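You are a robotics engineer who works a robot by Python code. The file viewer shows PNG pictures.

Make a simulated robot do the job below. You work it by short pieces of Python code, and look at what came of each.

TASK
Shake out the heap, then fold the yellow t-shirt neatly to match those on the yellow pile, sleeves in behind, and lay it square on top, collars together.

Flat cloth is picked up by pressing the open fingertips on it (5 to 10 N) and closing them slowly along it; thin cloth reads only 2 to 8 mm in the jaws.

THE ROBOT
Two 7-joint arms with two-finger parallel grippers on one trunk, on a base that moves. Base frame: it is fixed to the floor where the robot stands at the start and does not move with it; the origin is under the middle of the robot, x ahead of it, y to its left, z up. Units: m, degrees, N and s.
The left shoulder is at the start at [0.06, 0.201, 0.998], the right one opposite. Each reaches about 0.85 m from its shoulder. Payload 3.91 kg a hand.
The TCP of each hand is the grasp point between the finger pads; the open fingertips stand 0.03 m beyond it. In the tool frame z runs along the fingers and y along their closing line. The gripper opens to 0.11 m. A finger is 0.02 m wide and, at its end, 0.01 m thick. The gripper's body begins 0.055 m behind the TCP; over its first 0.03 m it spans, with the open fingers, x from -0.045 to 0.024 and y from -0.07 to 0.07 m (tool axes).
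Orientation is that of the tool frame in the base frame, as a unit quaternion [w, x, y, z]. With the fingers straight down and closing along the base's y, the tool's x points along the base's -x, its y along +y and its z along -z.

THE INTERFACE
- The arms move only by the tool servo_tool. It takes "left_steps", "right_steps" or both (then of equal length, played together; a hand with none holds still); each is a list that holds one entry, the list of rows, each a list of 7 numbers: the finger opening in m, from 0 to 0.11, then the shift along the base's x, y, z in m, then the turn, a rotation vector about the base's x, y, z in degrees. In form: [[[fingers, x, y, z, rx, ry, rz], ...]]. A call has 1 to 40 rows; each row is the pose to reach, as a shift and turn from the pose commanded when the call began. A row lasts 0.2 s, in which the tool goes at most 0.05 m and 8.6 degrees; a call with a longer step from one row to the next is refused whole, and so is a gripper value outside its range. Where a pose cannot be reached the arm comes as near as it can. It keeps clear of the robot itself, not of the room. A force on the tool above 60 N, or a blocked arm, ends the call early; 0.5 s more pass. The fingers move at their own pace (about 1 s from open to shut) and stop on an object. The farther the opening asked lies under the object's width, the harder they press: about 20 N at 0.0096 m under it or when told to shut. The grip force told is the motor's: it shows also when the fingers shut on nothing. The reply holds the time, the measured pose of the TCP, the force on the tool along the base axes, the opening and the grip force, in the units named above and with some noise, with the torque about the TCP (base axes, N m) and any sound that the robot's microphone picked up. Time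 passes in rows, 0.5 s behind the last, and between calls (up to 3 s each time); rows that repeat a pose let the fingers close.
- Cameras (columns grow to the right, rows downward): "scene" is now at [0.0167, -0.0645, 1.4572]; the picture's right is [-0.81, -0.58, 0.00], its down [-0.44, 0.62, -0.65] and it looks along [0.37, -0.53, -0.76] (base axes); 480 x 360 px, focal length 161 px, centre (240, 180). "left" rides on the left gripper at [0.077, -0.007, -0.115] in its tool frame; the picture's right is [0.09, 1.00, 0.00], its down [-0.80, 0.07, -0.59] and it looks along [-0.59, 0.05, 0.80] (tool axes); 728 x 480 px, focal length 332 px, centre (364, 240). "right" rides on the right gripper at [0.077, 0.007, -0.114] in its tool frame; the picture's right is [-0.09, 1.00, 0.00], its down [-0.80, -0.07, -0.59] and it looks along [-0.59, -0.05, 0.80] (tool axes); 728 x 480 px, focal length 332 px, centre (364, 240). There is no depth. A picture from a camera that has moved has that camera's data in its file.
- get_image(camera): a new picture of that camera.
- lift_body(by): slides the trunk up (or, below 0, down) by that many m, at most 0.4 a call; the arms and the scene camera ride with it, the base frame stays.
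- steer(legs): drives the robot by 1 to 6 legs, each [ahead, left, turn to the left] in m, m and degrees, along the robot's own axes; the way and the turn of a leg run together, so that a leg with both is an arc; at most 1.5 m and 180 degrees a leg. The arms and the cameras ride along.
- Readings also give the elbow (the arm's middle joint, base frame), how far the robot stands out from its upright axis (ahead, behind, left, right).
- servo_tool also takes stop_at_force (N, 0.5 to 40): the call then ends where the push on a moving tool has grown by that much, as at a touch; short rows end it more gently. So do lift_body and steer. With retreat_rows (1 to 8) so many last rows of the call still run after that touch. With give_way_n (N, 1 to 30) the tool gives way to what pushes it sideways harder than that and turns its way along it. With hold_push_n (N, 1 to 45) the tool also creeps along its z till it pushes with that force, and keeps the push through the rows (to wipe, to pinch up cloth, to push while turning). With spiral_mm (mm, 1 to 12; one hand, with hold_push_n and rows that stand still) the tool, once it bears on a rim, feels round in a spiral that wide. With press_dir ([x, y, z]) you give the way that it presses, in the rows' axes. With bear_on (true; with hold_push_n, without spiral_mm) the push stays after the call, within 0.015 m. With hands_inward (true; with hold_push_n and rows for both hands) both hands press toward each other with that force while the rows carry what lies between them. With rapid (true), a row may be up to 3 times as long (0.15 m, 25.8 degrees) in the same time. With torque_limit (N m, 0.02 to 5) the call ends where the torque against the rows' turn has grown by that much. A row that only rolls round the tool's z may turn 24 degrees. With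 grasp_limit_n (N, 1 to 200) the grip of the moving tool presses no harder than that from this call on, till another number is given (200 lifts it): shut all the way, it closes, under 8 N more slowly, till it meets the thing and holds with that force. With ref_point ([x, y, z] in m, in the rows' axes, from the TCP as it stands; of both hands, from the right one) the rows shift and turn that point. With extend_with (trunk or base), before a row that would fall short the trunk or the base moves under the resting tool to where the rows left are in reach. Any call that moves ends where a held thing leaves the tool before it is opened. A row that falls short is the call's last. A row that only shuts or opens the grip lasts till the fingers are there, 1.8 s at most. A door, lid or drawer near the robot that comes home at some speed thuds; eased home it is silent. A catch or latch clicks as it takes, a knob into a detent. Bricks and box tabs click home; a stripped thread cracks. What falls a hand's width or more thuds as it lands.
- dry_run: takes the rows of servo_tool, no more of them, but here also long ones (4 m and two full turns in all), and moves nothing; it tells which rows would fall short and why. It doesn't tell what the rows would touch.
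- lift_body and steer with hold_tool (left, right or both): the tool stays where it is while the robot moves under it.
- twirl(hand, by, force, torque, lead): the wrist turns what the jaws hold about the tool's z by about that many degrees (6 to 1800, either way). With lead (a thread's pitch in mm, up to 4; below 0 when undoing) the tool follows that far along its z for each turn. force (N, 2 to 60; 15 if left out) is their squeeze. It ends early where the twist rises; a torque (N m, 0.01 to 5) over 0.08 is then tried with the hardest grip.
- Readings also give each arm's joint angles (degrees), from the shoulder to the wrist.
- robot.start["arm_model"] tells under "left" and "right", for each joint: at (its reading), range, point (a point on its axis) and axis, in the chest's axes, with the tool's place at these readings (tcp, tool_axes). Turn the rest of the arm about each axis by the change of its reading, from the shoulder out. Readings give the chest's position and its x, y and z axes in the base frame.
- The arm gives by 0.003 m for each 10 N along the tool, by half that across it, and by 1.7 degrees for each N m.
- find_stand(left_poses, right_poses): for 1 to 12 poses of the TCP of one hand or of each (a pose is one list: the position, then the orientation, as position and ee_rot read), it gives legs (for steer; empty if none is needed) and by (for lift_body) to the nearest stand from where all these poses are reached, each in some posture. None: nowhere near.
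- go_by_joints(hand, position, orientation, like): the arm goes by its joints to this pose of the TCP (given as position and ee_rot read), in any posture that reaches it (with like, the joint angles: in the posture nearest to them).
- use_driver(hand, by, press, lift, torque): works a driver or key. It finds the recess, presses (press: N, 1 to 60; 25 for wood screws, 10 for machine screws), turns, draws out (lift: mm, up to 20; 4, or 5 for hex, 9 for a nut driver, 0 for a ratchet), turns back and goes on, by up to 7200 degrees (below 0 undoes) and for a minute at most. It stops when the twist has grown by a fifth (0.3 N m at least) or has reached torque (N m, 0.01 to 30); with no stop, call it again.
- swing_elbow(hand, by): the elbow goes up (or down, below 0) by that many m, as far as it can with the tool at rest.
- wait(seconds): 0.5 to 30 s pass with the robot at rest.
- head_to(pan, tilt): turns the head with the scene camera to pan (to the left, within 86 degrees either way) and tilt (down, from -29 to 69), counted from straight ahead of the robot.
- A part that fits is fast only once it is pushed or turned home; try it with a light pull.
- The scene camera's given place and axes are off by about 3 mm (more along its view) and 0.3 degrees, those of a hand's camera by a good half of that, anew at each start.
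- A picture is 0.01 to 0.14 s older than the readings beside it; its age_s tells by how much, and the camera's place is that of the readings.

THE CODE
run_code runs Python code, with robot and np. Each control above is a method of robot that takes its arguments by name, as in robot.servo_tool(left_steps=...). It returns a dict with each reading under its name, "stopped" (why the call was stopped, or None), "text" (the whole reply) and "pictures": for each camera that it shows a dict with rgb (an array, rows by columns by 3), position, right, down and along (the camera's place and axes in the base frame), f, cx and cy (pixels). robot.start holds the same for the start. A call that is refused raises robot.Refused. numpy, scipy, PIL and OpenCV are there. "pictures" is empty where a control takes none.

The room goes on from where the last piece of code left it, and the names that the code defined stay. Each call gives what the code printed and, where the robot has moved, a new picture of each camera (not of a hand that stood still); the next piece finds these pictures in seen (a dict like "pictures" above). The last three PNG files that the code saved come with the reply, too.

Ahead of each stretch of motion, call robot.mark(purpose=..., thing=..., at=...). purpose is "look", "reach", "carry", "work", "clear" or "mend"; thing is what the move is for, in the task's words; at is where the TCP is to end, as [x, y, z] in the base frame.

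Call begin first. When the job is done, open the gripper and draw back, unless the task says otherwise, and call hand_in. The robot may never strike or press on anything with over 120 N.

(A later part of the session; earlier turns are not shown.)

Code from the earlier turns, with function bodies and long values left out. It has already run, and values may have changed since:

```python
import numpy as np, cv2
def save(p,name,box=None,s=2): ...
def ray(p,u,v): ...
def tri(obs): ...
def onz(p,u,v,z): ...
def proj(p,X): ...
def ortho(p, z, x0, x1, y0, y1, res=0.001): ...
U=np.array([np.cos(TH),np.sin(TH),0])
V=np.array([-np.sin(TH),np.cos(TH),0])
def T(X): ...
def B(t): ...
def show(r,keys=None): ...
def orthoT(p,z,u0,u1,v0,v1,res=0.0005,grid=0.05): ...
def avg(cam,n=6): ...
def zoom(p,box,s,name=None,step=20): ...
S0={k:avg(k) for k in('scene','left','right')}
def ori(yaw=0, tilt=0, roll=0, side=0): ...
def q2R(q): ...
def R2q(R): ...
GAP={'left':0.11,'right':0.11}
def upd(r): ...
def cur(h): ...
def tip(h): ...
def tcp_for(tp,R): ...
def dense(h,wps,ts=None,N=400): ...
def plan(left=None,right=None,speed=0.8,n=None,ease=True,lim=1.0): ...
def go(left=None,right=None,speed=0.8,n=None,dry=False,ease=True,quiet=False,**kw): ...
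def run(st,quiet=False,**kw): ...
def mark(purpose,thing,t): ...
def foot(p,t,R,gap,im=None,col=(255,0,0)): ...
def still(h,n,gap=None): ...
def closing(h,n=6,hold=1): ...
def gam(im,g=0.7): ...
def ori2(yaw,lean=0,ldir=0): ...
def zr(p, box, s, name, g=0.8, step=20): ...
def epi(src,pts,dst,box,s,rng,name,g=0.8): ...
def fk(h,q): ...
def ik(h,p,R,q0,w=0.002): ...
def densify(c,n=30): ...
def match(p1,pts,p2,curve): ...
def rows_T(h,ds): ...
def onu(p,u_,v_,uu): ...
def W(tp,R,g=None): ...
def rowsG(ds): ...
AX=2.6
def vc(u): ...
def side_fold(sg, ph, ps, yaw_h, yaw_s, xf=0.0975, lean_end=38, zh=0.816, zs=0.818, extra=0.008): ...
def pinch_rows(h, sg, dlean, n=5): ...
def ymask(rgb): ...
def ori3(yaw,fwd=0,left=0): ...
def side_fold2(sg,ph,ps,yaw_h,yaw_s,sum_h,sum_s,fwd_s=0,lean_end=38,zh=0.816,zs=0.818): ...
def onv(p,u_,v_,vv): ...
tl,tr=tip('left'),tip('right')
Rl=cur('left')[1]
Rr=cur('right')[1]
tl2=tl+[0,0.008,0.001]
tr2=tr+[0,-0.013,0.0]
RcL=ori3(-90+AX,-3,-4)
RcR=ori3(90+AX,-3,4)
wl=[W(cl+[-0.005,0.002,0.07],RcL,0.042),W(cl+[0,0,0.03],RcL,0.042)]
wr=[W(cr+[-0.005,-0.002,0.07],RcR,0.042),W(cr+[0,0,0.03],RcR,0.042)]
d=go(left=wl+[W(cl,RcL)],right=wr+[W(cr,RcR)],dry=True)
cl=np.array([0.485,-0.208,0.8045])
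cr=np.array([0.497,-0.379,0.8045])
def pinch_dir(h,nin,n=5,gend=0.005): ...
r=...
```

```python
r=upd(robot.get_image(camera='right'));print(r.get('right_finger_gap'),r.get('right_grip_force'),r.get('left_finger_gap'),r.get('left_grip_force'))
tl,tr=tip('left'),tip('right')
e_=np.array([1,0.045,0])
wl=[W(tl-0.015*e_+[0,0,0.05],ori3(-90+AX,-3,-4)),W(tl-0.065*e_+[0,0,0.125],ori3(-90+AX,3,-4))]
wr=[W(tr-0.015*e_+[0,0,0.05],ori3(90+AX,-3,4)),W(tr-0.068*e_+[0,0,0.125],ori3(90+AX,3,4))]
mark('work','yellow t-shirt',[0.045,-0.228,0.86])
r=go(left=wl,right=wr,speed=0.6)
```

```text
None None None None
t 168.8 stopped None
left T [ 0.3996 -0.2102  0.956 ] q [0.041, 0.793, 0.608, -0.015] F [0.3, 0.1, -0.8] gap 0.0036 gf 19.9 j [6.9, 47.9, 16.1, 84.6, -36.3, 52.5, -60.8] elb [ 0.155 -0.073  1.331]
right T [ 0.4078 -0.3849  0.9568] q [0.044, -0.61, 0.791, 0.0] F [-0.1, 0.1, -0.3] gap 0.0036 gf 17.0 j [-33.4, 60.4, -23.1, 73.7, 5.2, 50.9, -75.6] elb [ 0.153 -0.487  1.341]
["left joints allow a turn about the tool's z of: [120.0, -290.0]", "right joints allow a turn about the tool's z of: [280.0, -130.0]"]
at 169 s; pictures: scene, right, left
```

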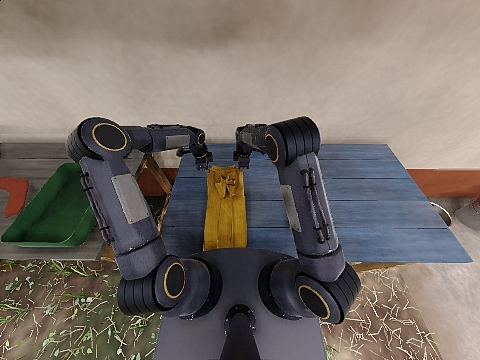

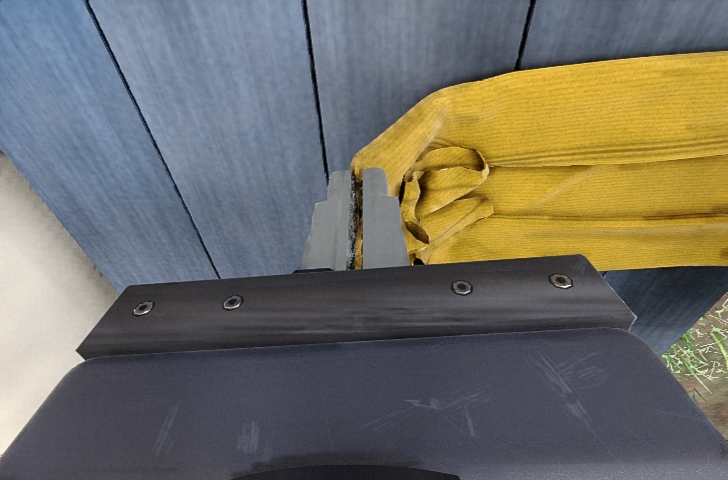

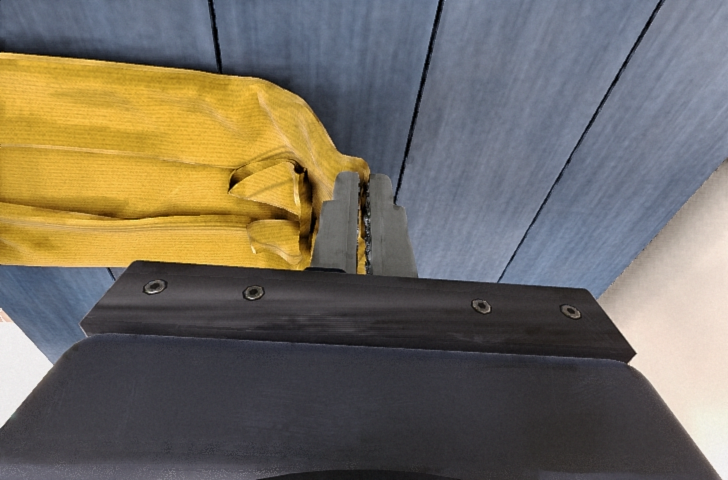

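```python
r=upd(robot.steer(legs=[[-0.15,-0.007,0]]));print(r['stopped'],T(list(r['robot x, y, heading'][:2])+[0]),r['robot x, y, heading']);print(tip('left'),tip('right'))
wl=[W([0.16,-0.2235,0.915],ori3(-90+AX,17,-4)),W([0.09,-0.227,0.865],ori3(-90+AX,30,-4)),W([0.060,-0.228,0.832],ori3(-90+AX,36,-4))]
wr=[W([0.165,-0.3935,0.915],ori3(90+AX,17,4)),W([0.095,-0.397,0.865],ori3(90+AX,30,4)),W([0.065,-0.398,0.832],ori3(90+AX,36,4))]
d=go(left=wl,right=wr,dry=True)
if 'every row' in d['text']:
    r=go(left=wl,right=wr,speed=0.65)
    print(tip('left'),tip('right'))
    S32={k:avg(k,3) for k in('scene','left','right')}
    save(orthoT(S32['left'],0.82,-0.03,0.33,-0.5,-0.1,0.0005),'a.png',s=1)
    save(orthoT(S32['right'],0.82,-0.03,0.33,-0.5,-0.1,0.0005),'b.png',s=1)
    save(orthoT(S32['scene'],0.82,-0.05,0.45,-0.9,-0.1,0.0007),'c.png',s=1)
```

```text
None [-0.30047488 -0.38756514  0.        ] [0.1157, -0.256, -17.6]
[ 0.25264936 -0.21947436  0.92621754] [ 0.26086383 -0.39012413  0.92722158]
8 rows: every row is in reach
t 173.8 stopped None
left T [ 0.0424 -0.2261  0.8564] q [0.272, 0.754, 0.58, 0.146] F [1.8, 0.9, -1.5] gap 0.0033 gf 20.0 j [-34.6, 69.6, -34.8, 145.2, -5.0, -59.1, -61.2] elb [ 0.02  -0.315  1.301]
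right T [ 0.0478 -0.4007  0.8561] q [0.205, -0.581, 0.752, -0.233] F [0.2, -0.2, -0.1] gap 0.0036 gf 16.5 j [-70.4, 74.9, -29.8, 132.4, 18.8, -31.5, -52.7] elb [-0.132 -0.33   1.317]
["left joints allow a turn about the tool's z of: [0.0, -350.0]", "right joints allow a turn about the tool's z of: [20.0, -20.0]"]
[ 0.0599132  -0.22817513  0.83211677] [ 0.06537145 -0.39870343  0.83188243]
at 174 s; pictures: scene, right, left, a.png, b.png, c.png
```

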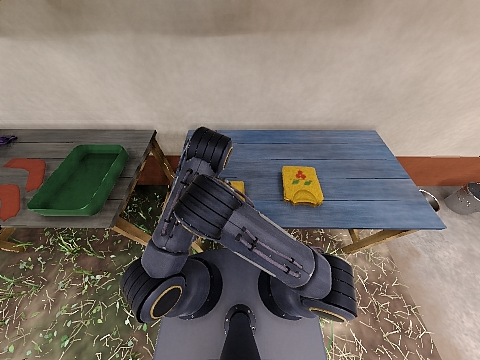

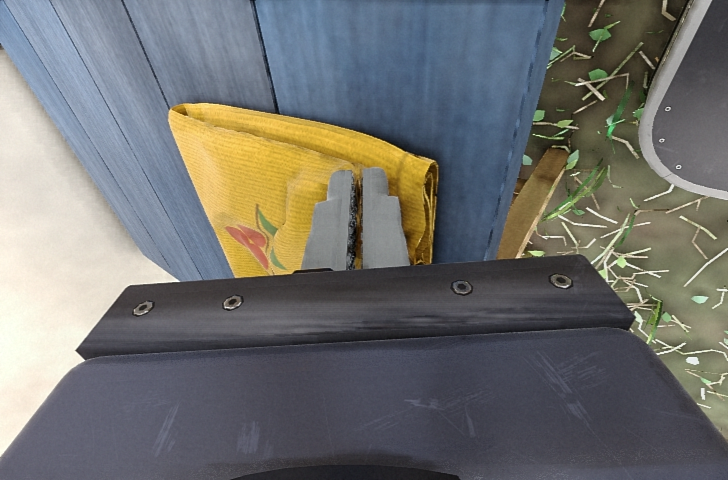

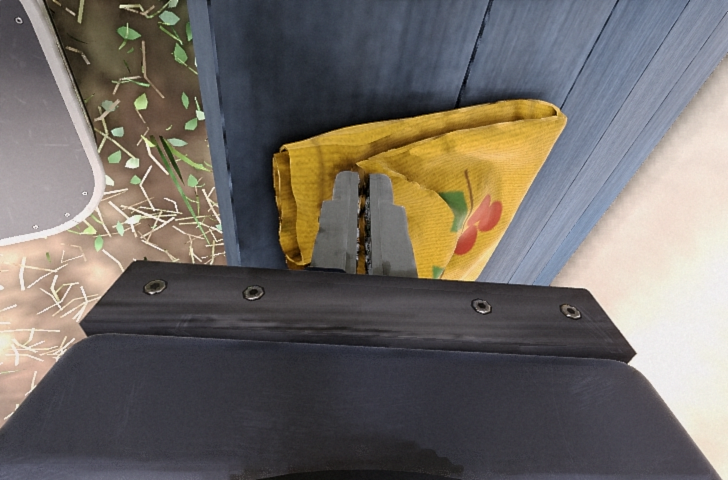

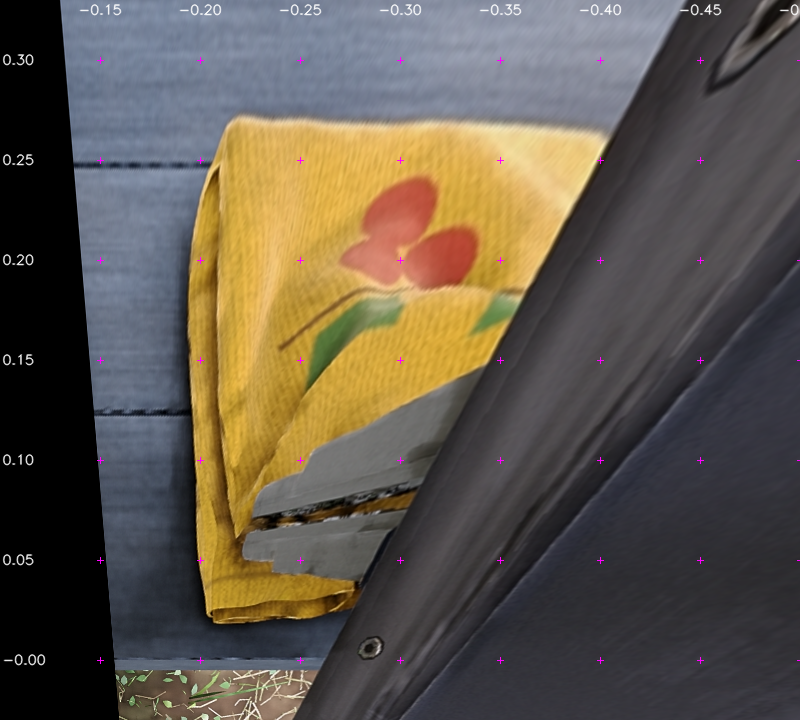

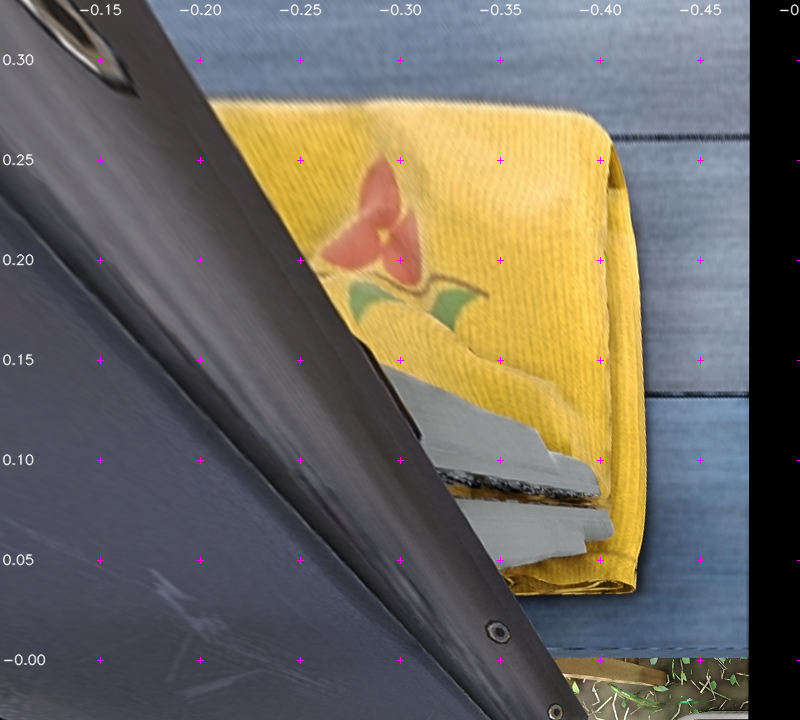

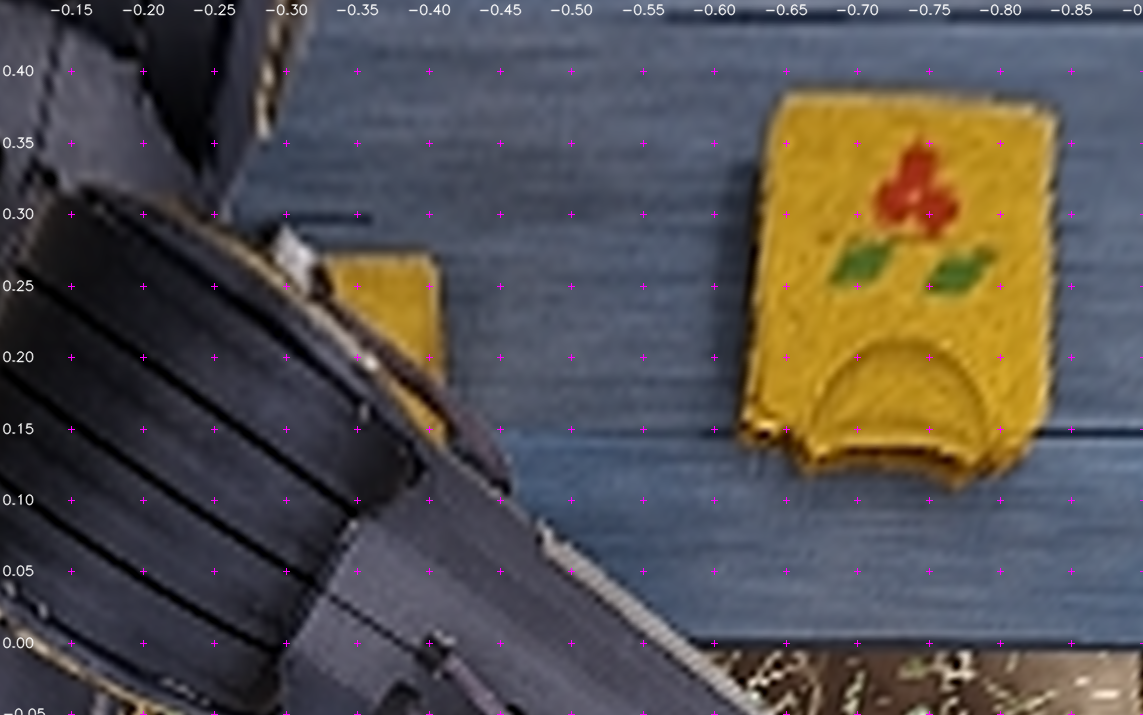

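```python
tl,tr=tip('left'),tip('right');Rl=cur('left')[1];Rr=cur('right')[1]
wl=[W(tl+[-0.012,0,0.008],Rl,0.026),W(tl+[-0.03,0.006,0.045],ori3(-85,24,-6),0.03),W([0.06,-0.19,0.93],ori3(-45,10,-12),0.045),W([0.115,-0.19,0.96],ori3(AX,8,-14),0.052)]
wr=[W(tr+[-0.012,0,0.008],Rr,0.026),W(tr+[-0.03,-0.006,0.045],ori3(90,24,6),0.03),W([0.065,-0.435,0.93],ori3(48,10,12),0.045),W([0.12,-0.44,0.96],ori3(AX,8,14),0.052)]
d=go(left=wl,right=wr,dry=True)
if 'every row' in d['text']:
    mark('clear','yellow t-shirt',wl[-1][0])
    r=go(left=[W(tl+[-0.002,0,0.002],Rl,0.026)],right=[W(tr+[-0.002,0,0.002],Rr,0.026)],n=2,quiet=True)
    r=go(left=wl,right=wr,speed=0.85)
    S33={k:avg(k,3) for k in('scene','left','right')}
    save(orthoT(S33['left'],0.82,-0.03,0.33,-0.5,-0.1,0.0005),'a.png',s=1)
    save(orthoT(S33['right'],0.82,-0.03,0.33,-0.5,-0.1,0.0005),'b.png',s=1)
    save(orthoT(S33['scene'],0.82,-0.05,0.45,-0.9,-0.1,0.0007),'c.png',s=1)
```

```text
17 rows: every row is in reach
["left joints allow a turn about the tool's z of: [0.0, -60.0]", "right joints allow a turn about the tool's z of: [20.0, -40.0]"]
t 179.6 stopped None
left T [ 0.1106 -0.1831  0.989 ] q [0.046, 0.131, 0.981, -0.134] F [1.0, -0.6, -0.2] gap 0.0525 gf 0.1 j [-9.7, 22.8, -17.6, 118.8, 3.7, 30.9, -8.4] elb [-0.112 -0.099  1.429]
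right T [ 0.1162 -0.4474  0.9891] q [0.09, 0.126, 0.982, 0.105] F [0.0, 0.1, -0.3] gap 0.0525 gf 0.2 j [-50.4, 39.0, -41.1, 116.2, 33.1, 30.5, -15.2] elb [-0.105 -0.525  1.432]
["left joints allow a turn about the tool's z of: [220.0, -230.0]", "right joints allow a turn about the tool's z of: [220.0, -240.0]"]
at 180 s; pictures: scene, right, left, a.png, b.png, c.png
```

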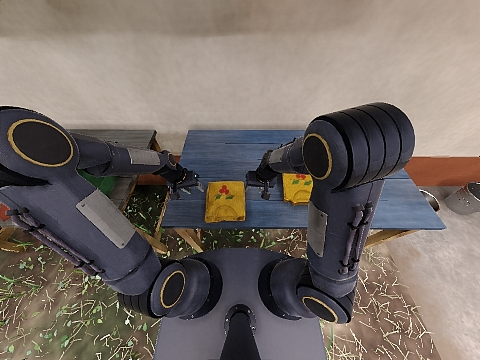

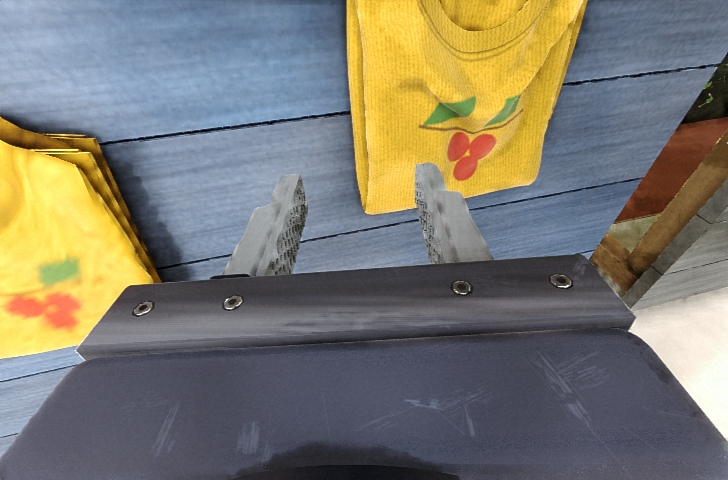

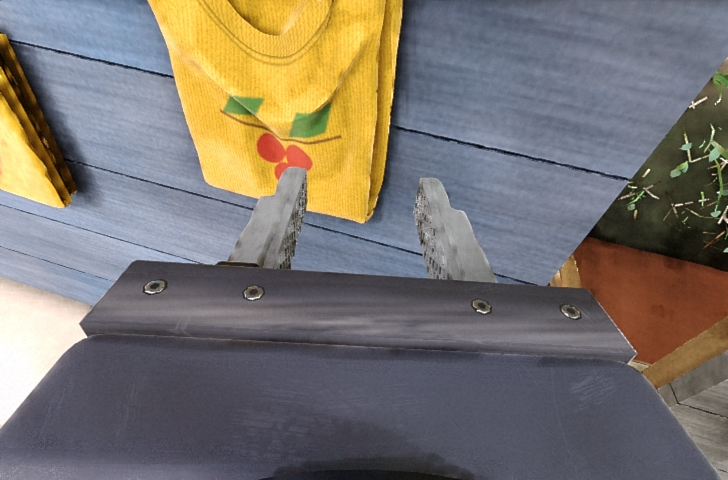

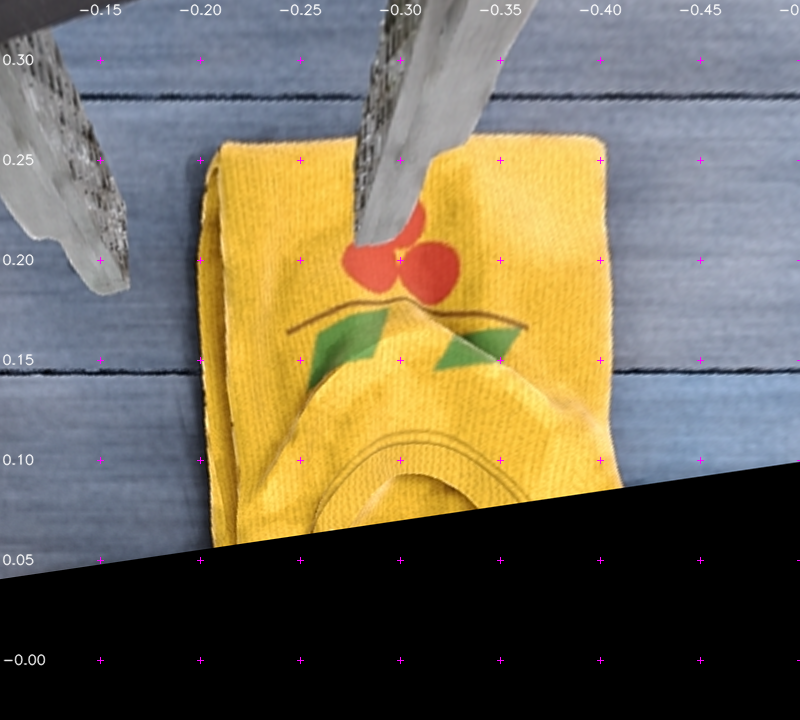

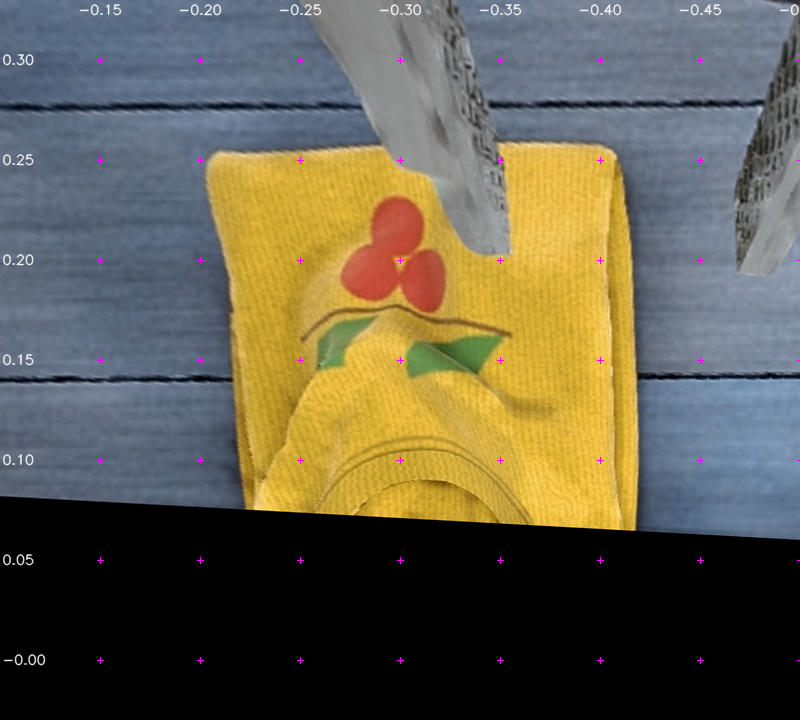

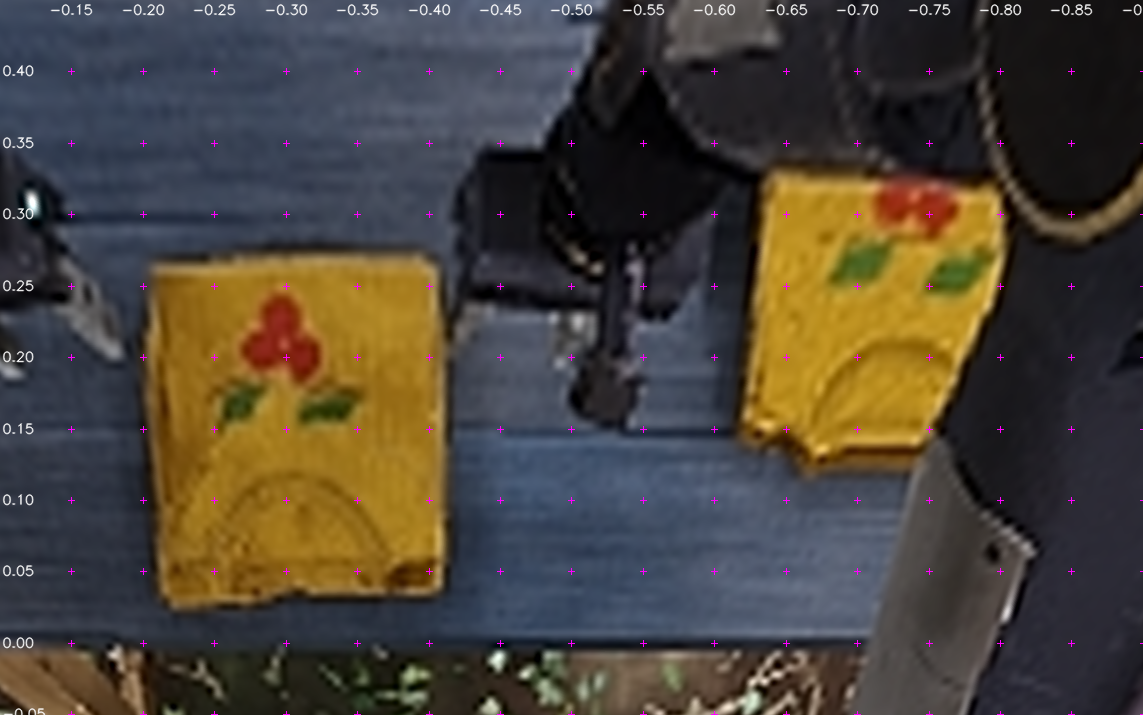

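```python
wl=[W([0.075,-0.205,0.90],ori3(AX,-4,-14),0.052)]
wr=[W([0.08,-0.42,0.90],ori3(AX,-4,14),0.052)]
d=go(left=wl,right=wr,dry=True)
if 'every row' in d['text']:
    mark('reach','yellow t-shirt',wl[-1][0])
    r=go(left=wl,right=wr,speed=0.6)
    S34={k:avg(k,3) for k in('scene','left','right')}
    zoom(S34['left'],(80,0,440,270),3.5,'a.png');zoom(S34['right'],(300,0,660,270),3.5,'b.png');
```

```text
3 rows: every row is in reach
t 180.9 stopped None
left T [ 0.0769 -0.1972  0.9291] q [-0.056, 0.128, 0.984, -0.113] F [0.4, -0.1, 0.1] gap 0.0525 gf 0.1 j [-7.7, 33.6, -16.8, 118.6, 4.9, 32.4, -7.6] elb [-0.056 -0.113  1.402]
right T [ 0.0815 -0.4277  0.9291] q [-0.013, 0.131, 0.983, 0.126] F [0.2, 0.1, -0.1] gap 0.0525 gf 0.1 j [-43.5, 48.2, -33.1, 114.6, 37.0, 33.9, -15.8] elb [-0.058 -0.503  1.4  ]
["left joints allow a turn about the tool's z of: [220.0, -230.0]", "right joints allow a turn about the tool's z of: [210.0, -240.0]"]
at 181 s; pictures: scene, right, left, a.png, b.png
```

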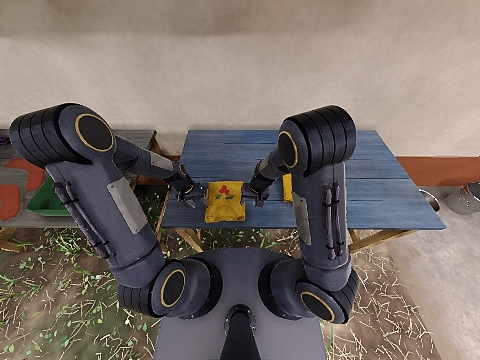

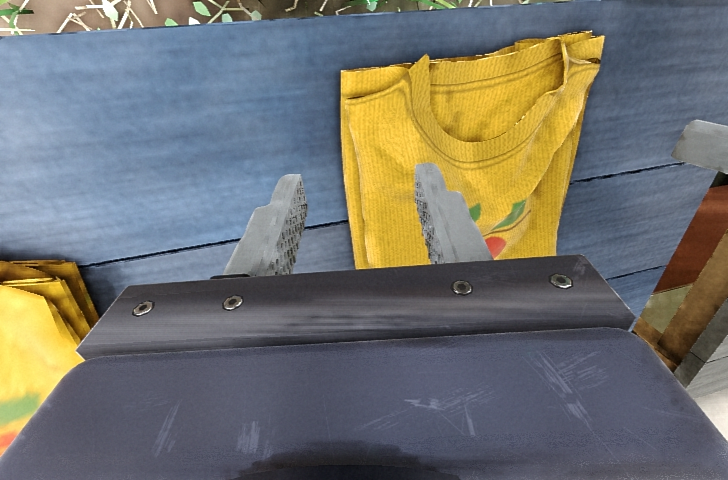

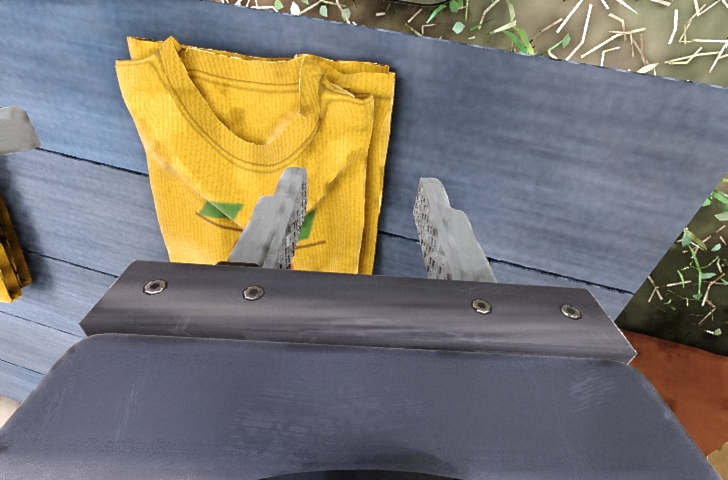

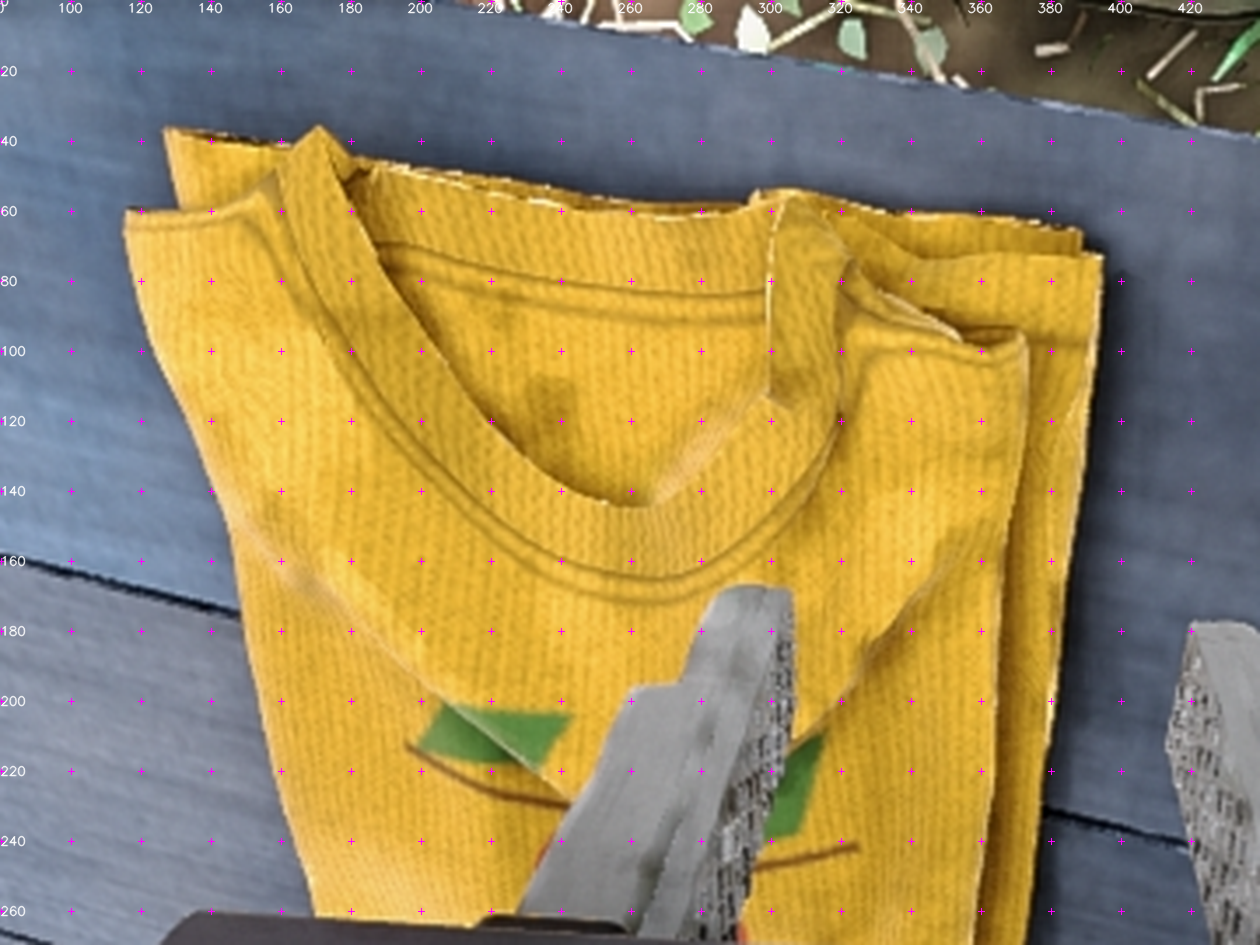

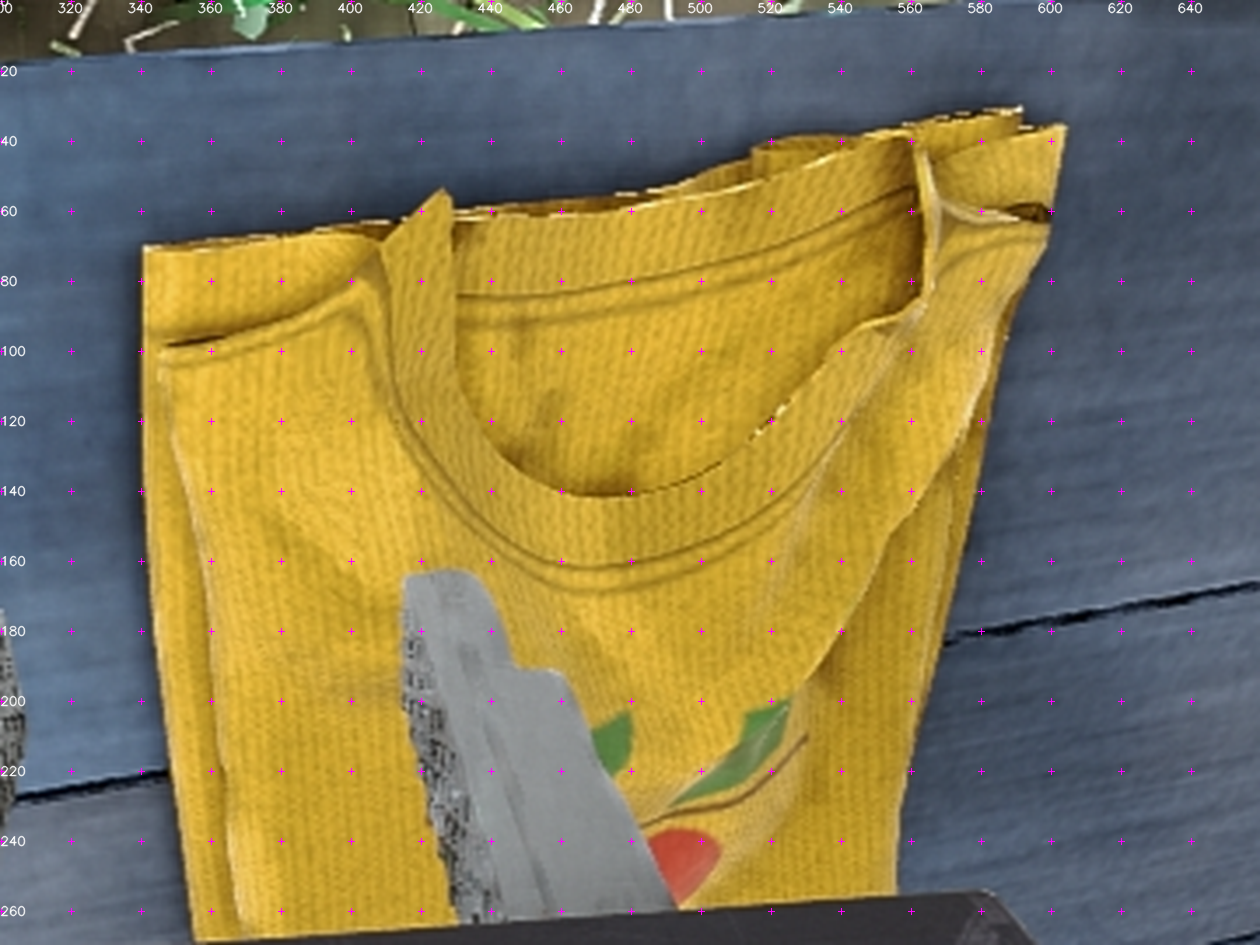

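```python
Lq,Rq=S34['left'],S34['right']
for n,a,b in[('colR',(171,36),(426,53)),('colL',(305,55),(560,38)),('shR',(115,61),(345,99)),('shL',(373,96),(600,63)),('hemR',(127,37),(340,70)),('hemL',(394,73),(605,36)),('hemLb',(388,66),(592,30)),('neck',(262,144),(487,140)),('leafR_in',(243,204),(480,203)),('stemL',(325,241),(531,210))]:
    x,e=tri([(Lq,*a),(Rq,*b)]);print(n,np.round(T(x),4),np.round(e[0],4))
Lq,Rq=S33['left'],S33['right']
zoom(Lq,(170,60,410,235),5,'a.png',10);zoom(Rq,(340,60,580,235),5,'b.png',10);
```

```text
colR [ 0.0293 -0.3595  0.8254] 0.0016
colL [ 0.0263 -0.2653  0.8268] 0.0011
shR [ 0.0521 -0.4122  0.8216] 0.002
shL [ 0.0438 -0.2205  0.8203] 0.0003
hemR [ 0.0367 -0.4114  0.8076] 0.002
hemL [ 0.0285 -0.2112  0.8089] 0.0013
hemLb [ 0.0251 -0.217   0.8015] 0.002
neck [ 0.0924 -0.3012  0.8152] 0.001
leafR_in [ 0.1383 -0.3098  0.8316] 0.0013
stemL [ 0.1644 -0.2442  0.8151] 0.0014
at 181 s; pictures: a.png, b.png
```

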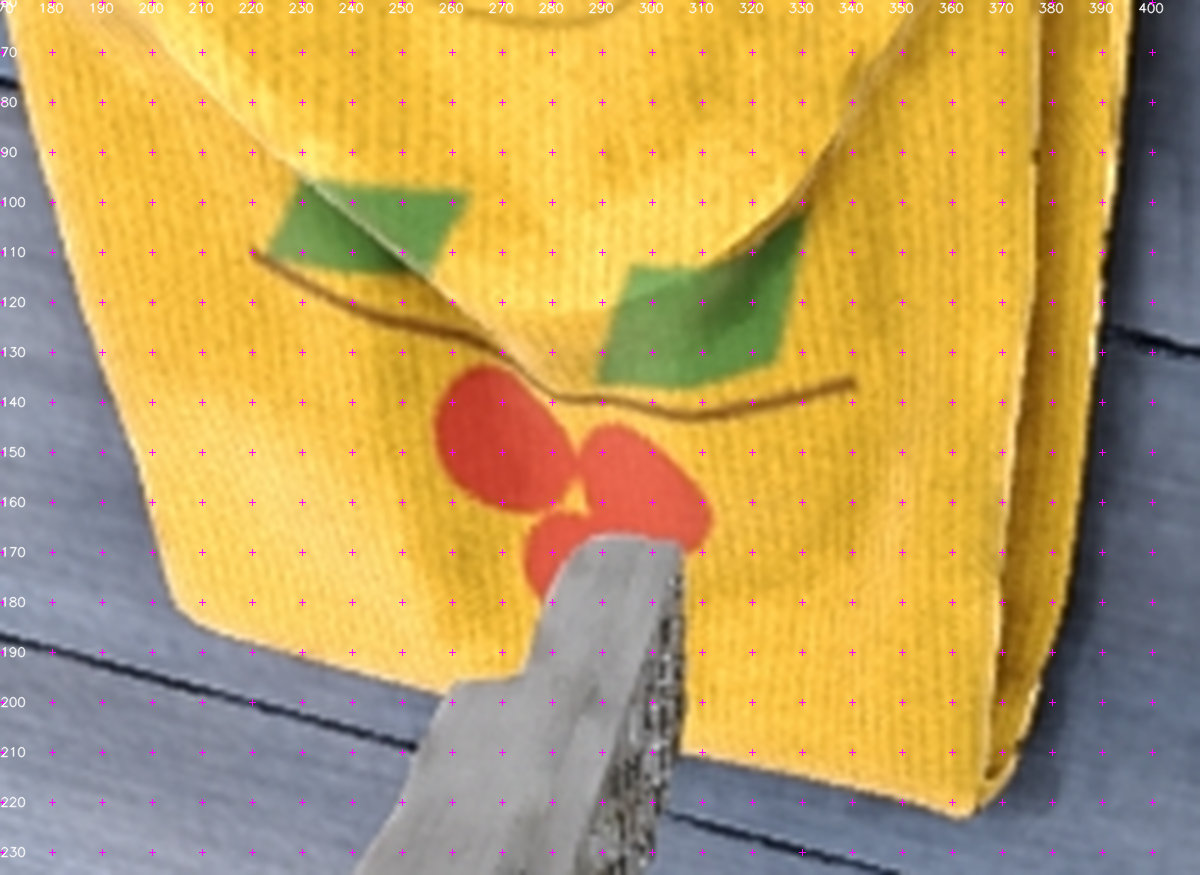

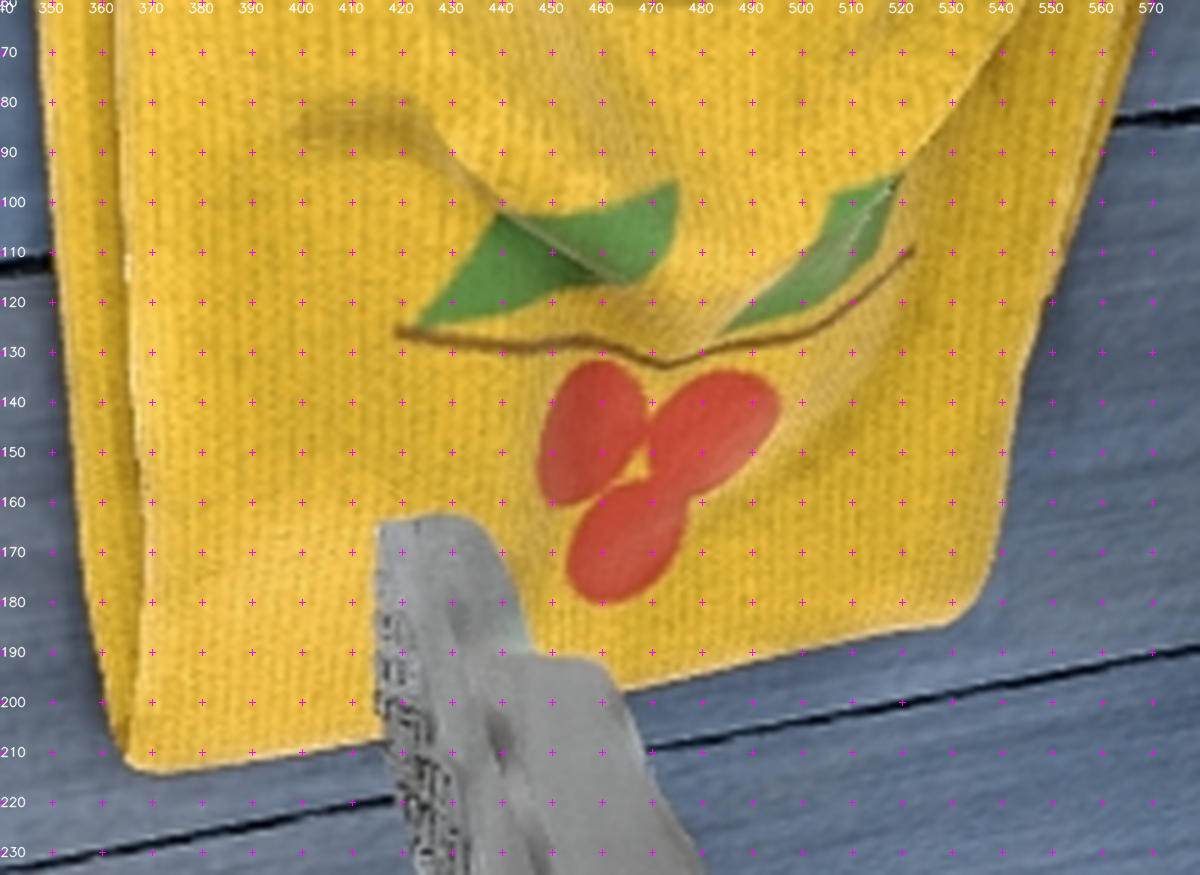

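```python
for n,a,b in[('farR',(206,182),(366,212)),('farL',(364,222),(533,182)),('stemR',(220,110),(419,126)),('stemMid',(281,139),(473,133)),('cherries',(284,157),(468,152)),('leafL_in',(296,113),(506,99)),('stemL',(340,136),(522,110))]:
    x,e=tri([(Lq,*a),(Rq,*b)]);print(n,np.round(T(x),4),np.round(e[0],4))
save(orthoT(S0['left'],0.828,0.08,0.40,-0.87,-0.58,0.0004,0.02),'a.png',s=1)
save(orthoT(S0['right'],0.828,0.08,0.40,-0.87,-0.58,0.0004,0.02),'b.png',s=1)
save(orthoT(S33['right'],0.828,0.08,0.40,-0.87,-0.58,0.0004,0.02),'c.png',s=1)
```

```text
farR [ 0.261  -0.4046  0.8142] 0.0023
farL [ 0.249  -0.2092  0.8261] 0.0018
stemR [ 0.1606 -0.3579  0.8272] 0.0013
stemMid [ 0.177  -0.3     0.8239] 0.0014
cherries [ 0.1981 -0.2995  0.8214] 0.0009
leafL_in [ 0.144  -0.2802  0.8322] 0.0015
stemL [ 0.1653 -0.2453  0.8141] 0.0014
at 181 s; pictures: a.png, b.png, c.png
```

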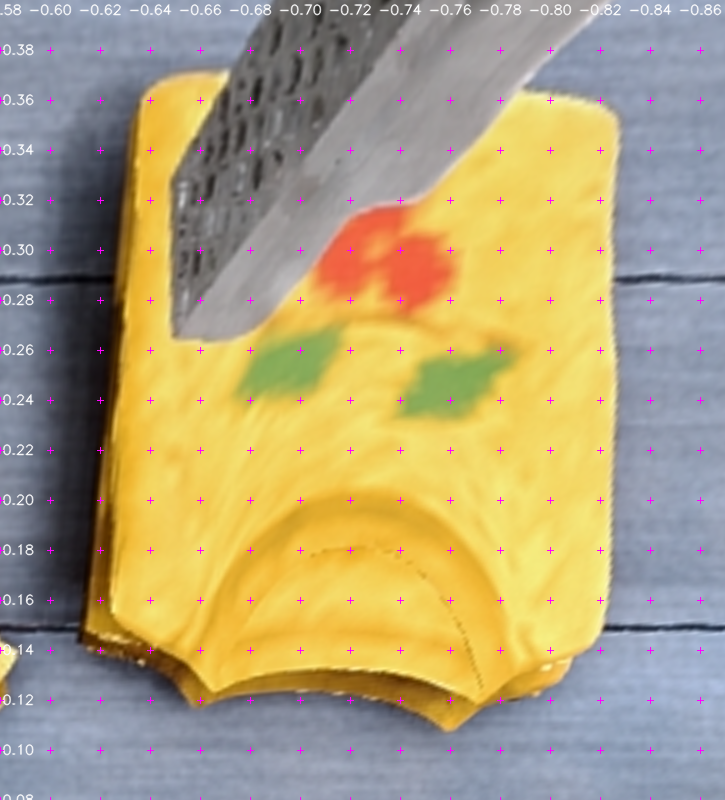

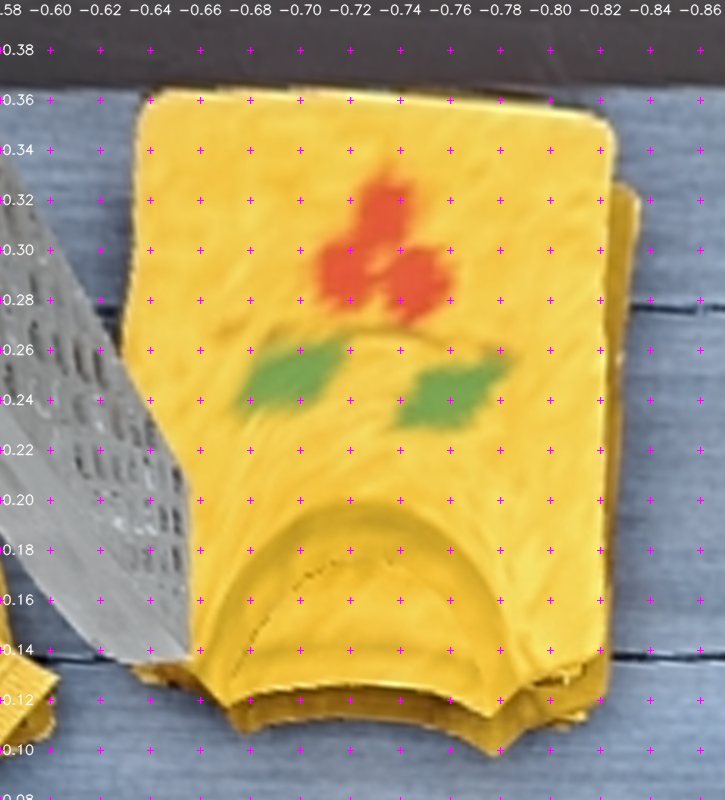

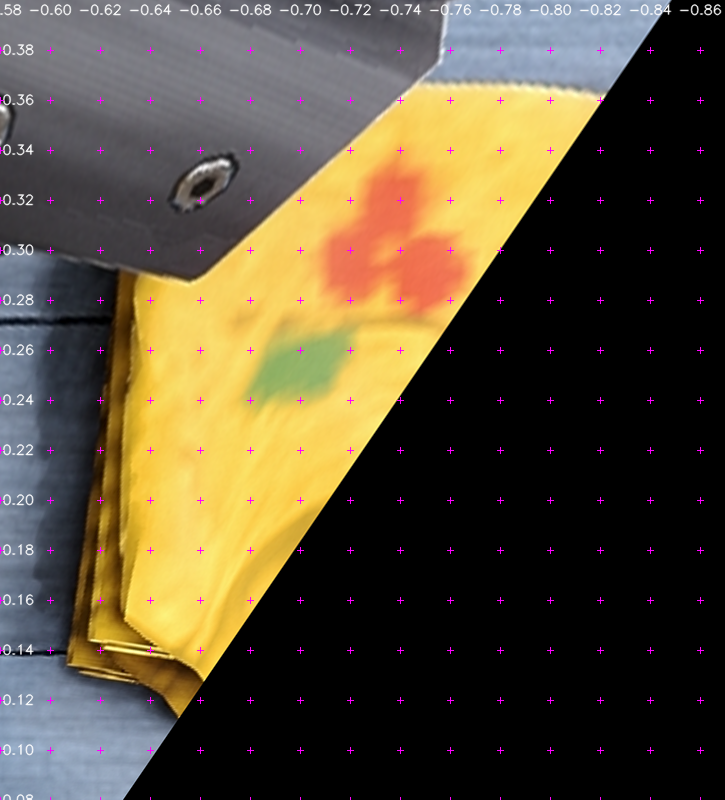

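```python
RpL=ori3(AX,-0.4,-10);RpR=ori3(AX,0.4,10)
pl=np.array([0.081,-0.2235,0.806]);pr=np.array([0.089,-0.399,0.806])
q=dict(S34['left']);q['rgb']=foot(q,pl+[0,0,0.006],RpL,0.047);zoom(q,(280,60,440,220),5,'a.png')
q=dict(S34['right']);q['rgb']=foot(q,pr+[0,0,0.006],RpR,0.044);zoom(q,(300,60,460,220),5,'b.png')
wl=[W(pl+[0,0.002,0.04],RpL,0.047),W(pl+[0,0,0.004],RpL,0.047)]
wr=[W(pr+[0,-0.002,0.04],RpR,0.044),W(pr+[0,0,0.004],RpR,0.044)]
d=go(left=wl+[W(pl+[0,-0.02,0],RpL)],right=wr+[W(pr+[0,0.019,0],RpR)],dry=True)
if 'every row' in d['text']:
    mark('reach','yellow t-shirt',wl[-1][0])
    r=go(left=wl,right=wr,speed=0.5,quiet=True)
    r=run({'left_steps':[still('left',3)],'right_steps':[still('right',3)]},hold_push_n=7)
    print(tip('left'),tip('right'))
```

```text
4 rows: every row is in reach
["left joints allow a turn about the tool's z of: [230.0, -230.0]", "right joints allow a turn about the tool's z of: [210.0, -250.0]"]
t 183.4 stopped None
left T [ 0.0807 -0.2191  0.8355] q [-0.019, 0.127, 0.988, -0.085] F [-1.2, 1.5, 9.3] gap 0.0469 gf 0.3 j [-6.6, 50.7, -14.7, 118.2, 5.7, 11.9, -5.6] elb [ 0.018 -0.141  1.341]
right T [ 0.089  -0.4031  0.8354] q [0.021, 0.127, 0.988, 0.088] F [0.5, -0.9, 3.4] gap 0.0436 gf 0.0 j [-37.1, 62.9, -22.3, 110.8, 42.5, 16.0, -18.7] elb [-0.    -0.471  1.336]
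["left joints allow a turn about the tool's z of: [230.0, -230.0]", "right joints allow a turn about the tool's z of: [210.0, -250.0]"]
[ 0.08045164 -0.2242764   0.80595522] [ 0.08931948 -0.39771778  0.80589088]
at 183 s; pictures: scene, right, left, a.png, b.png
```

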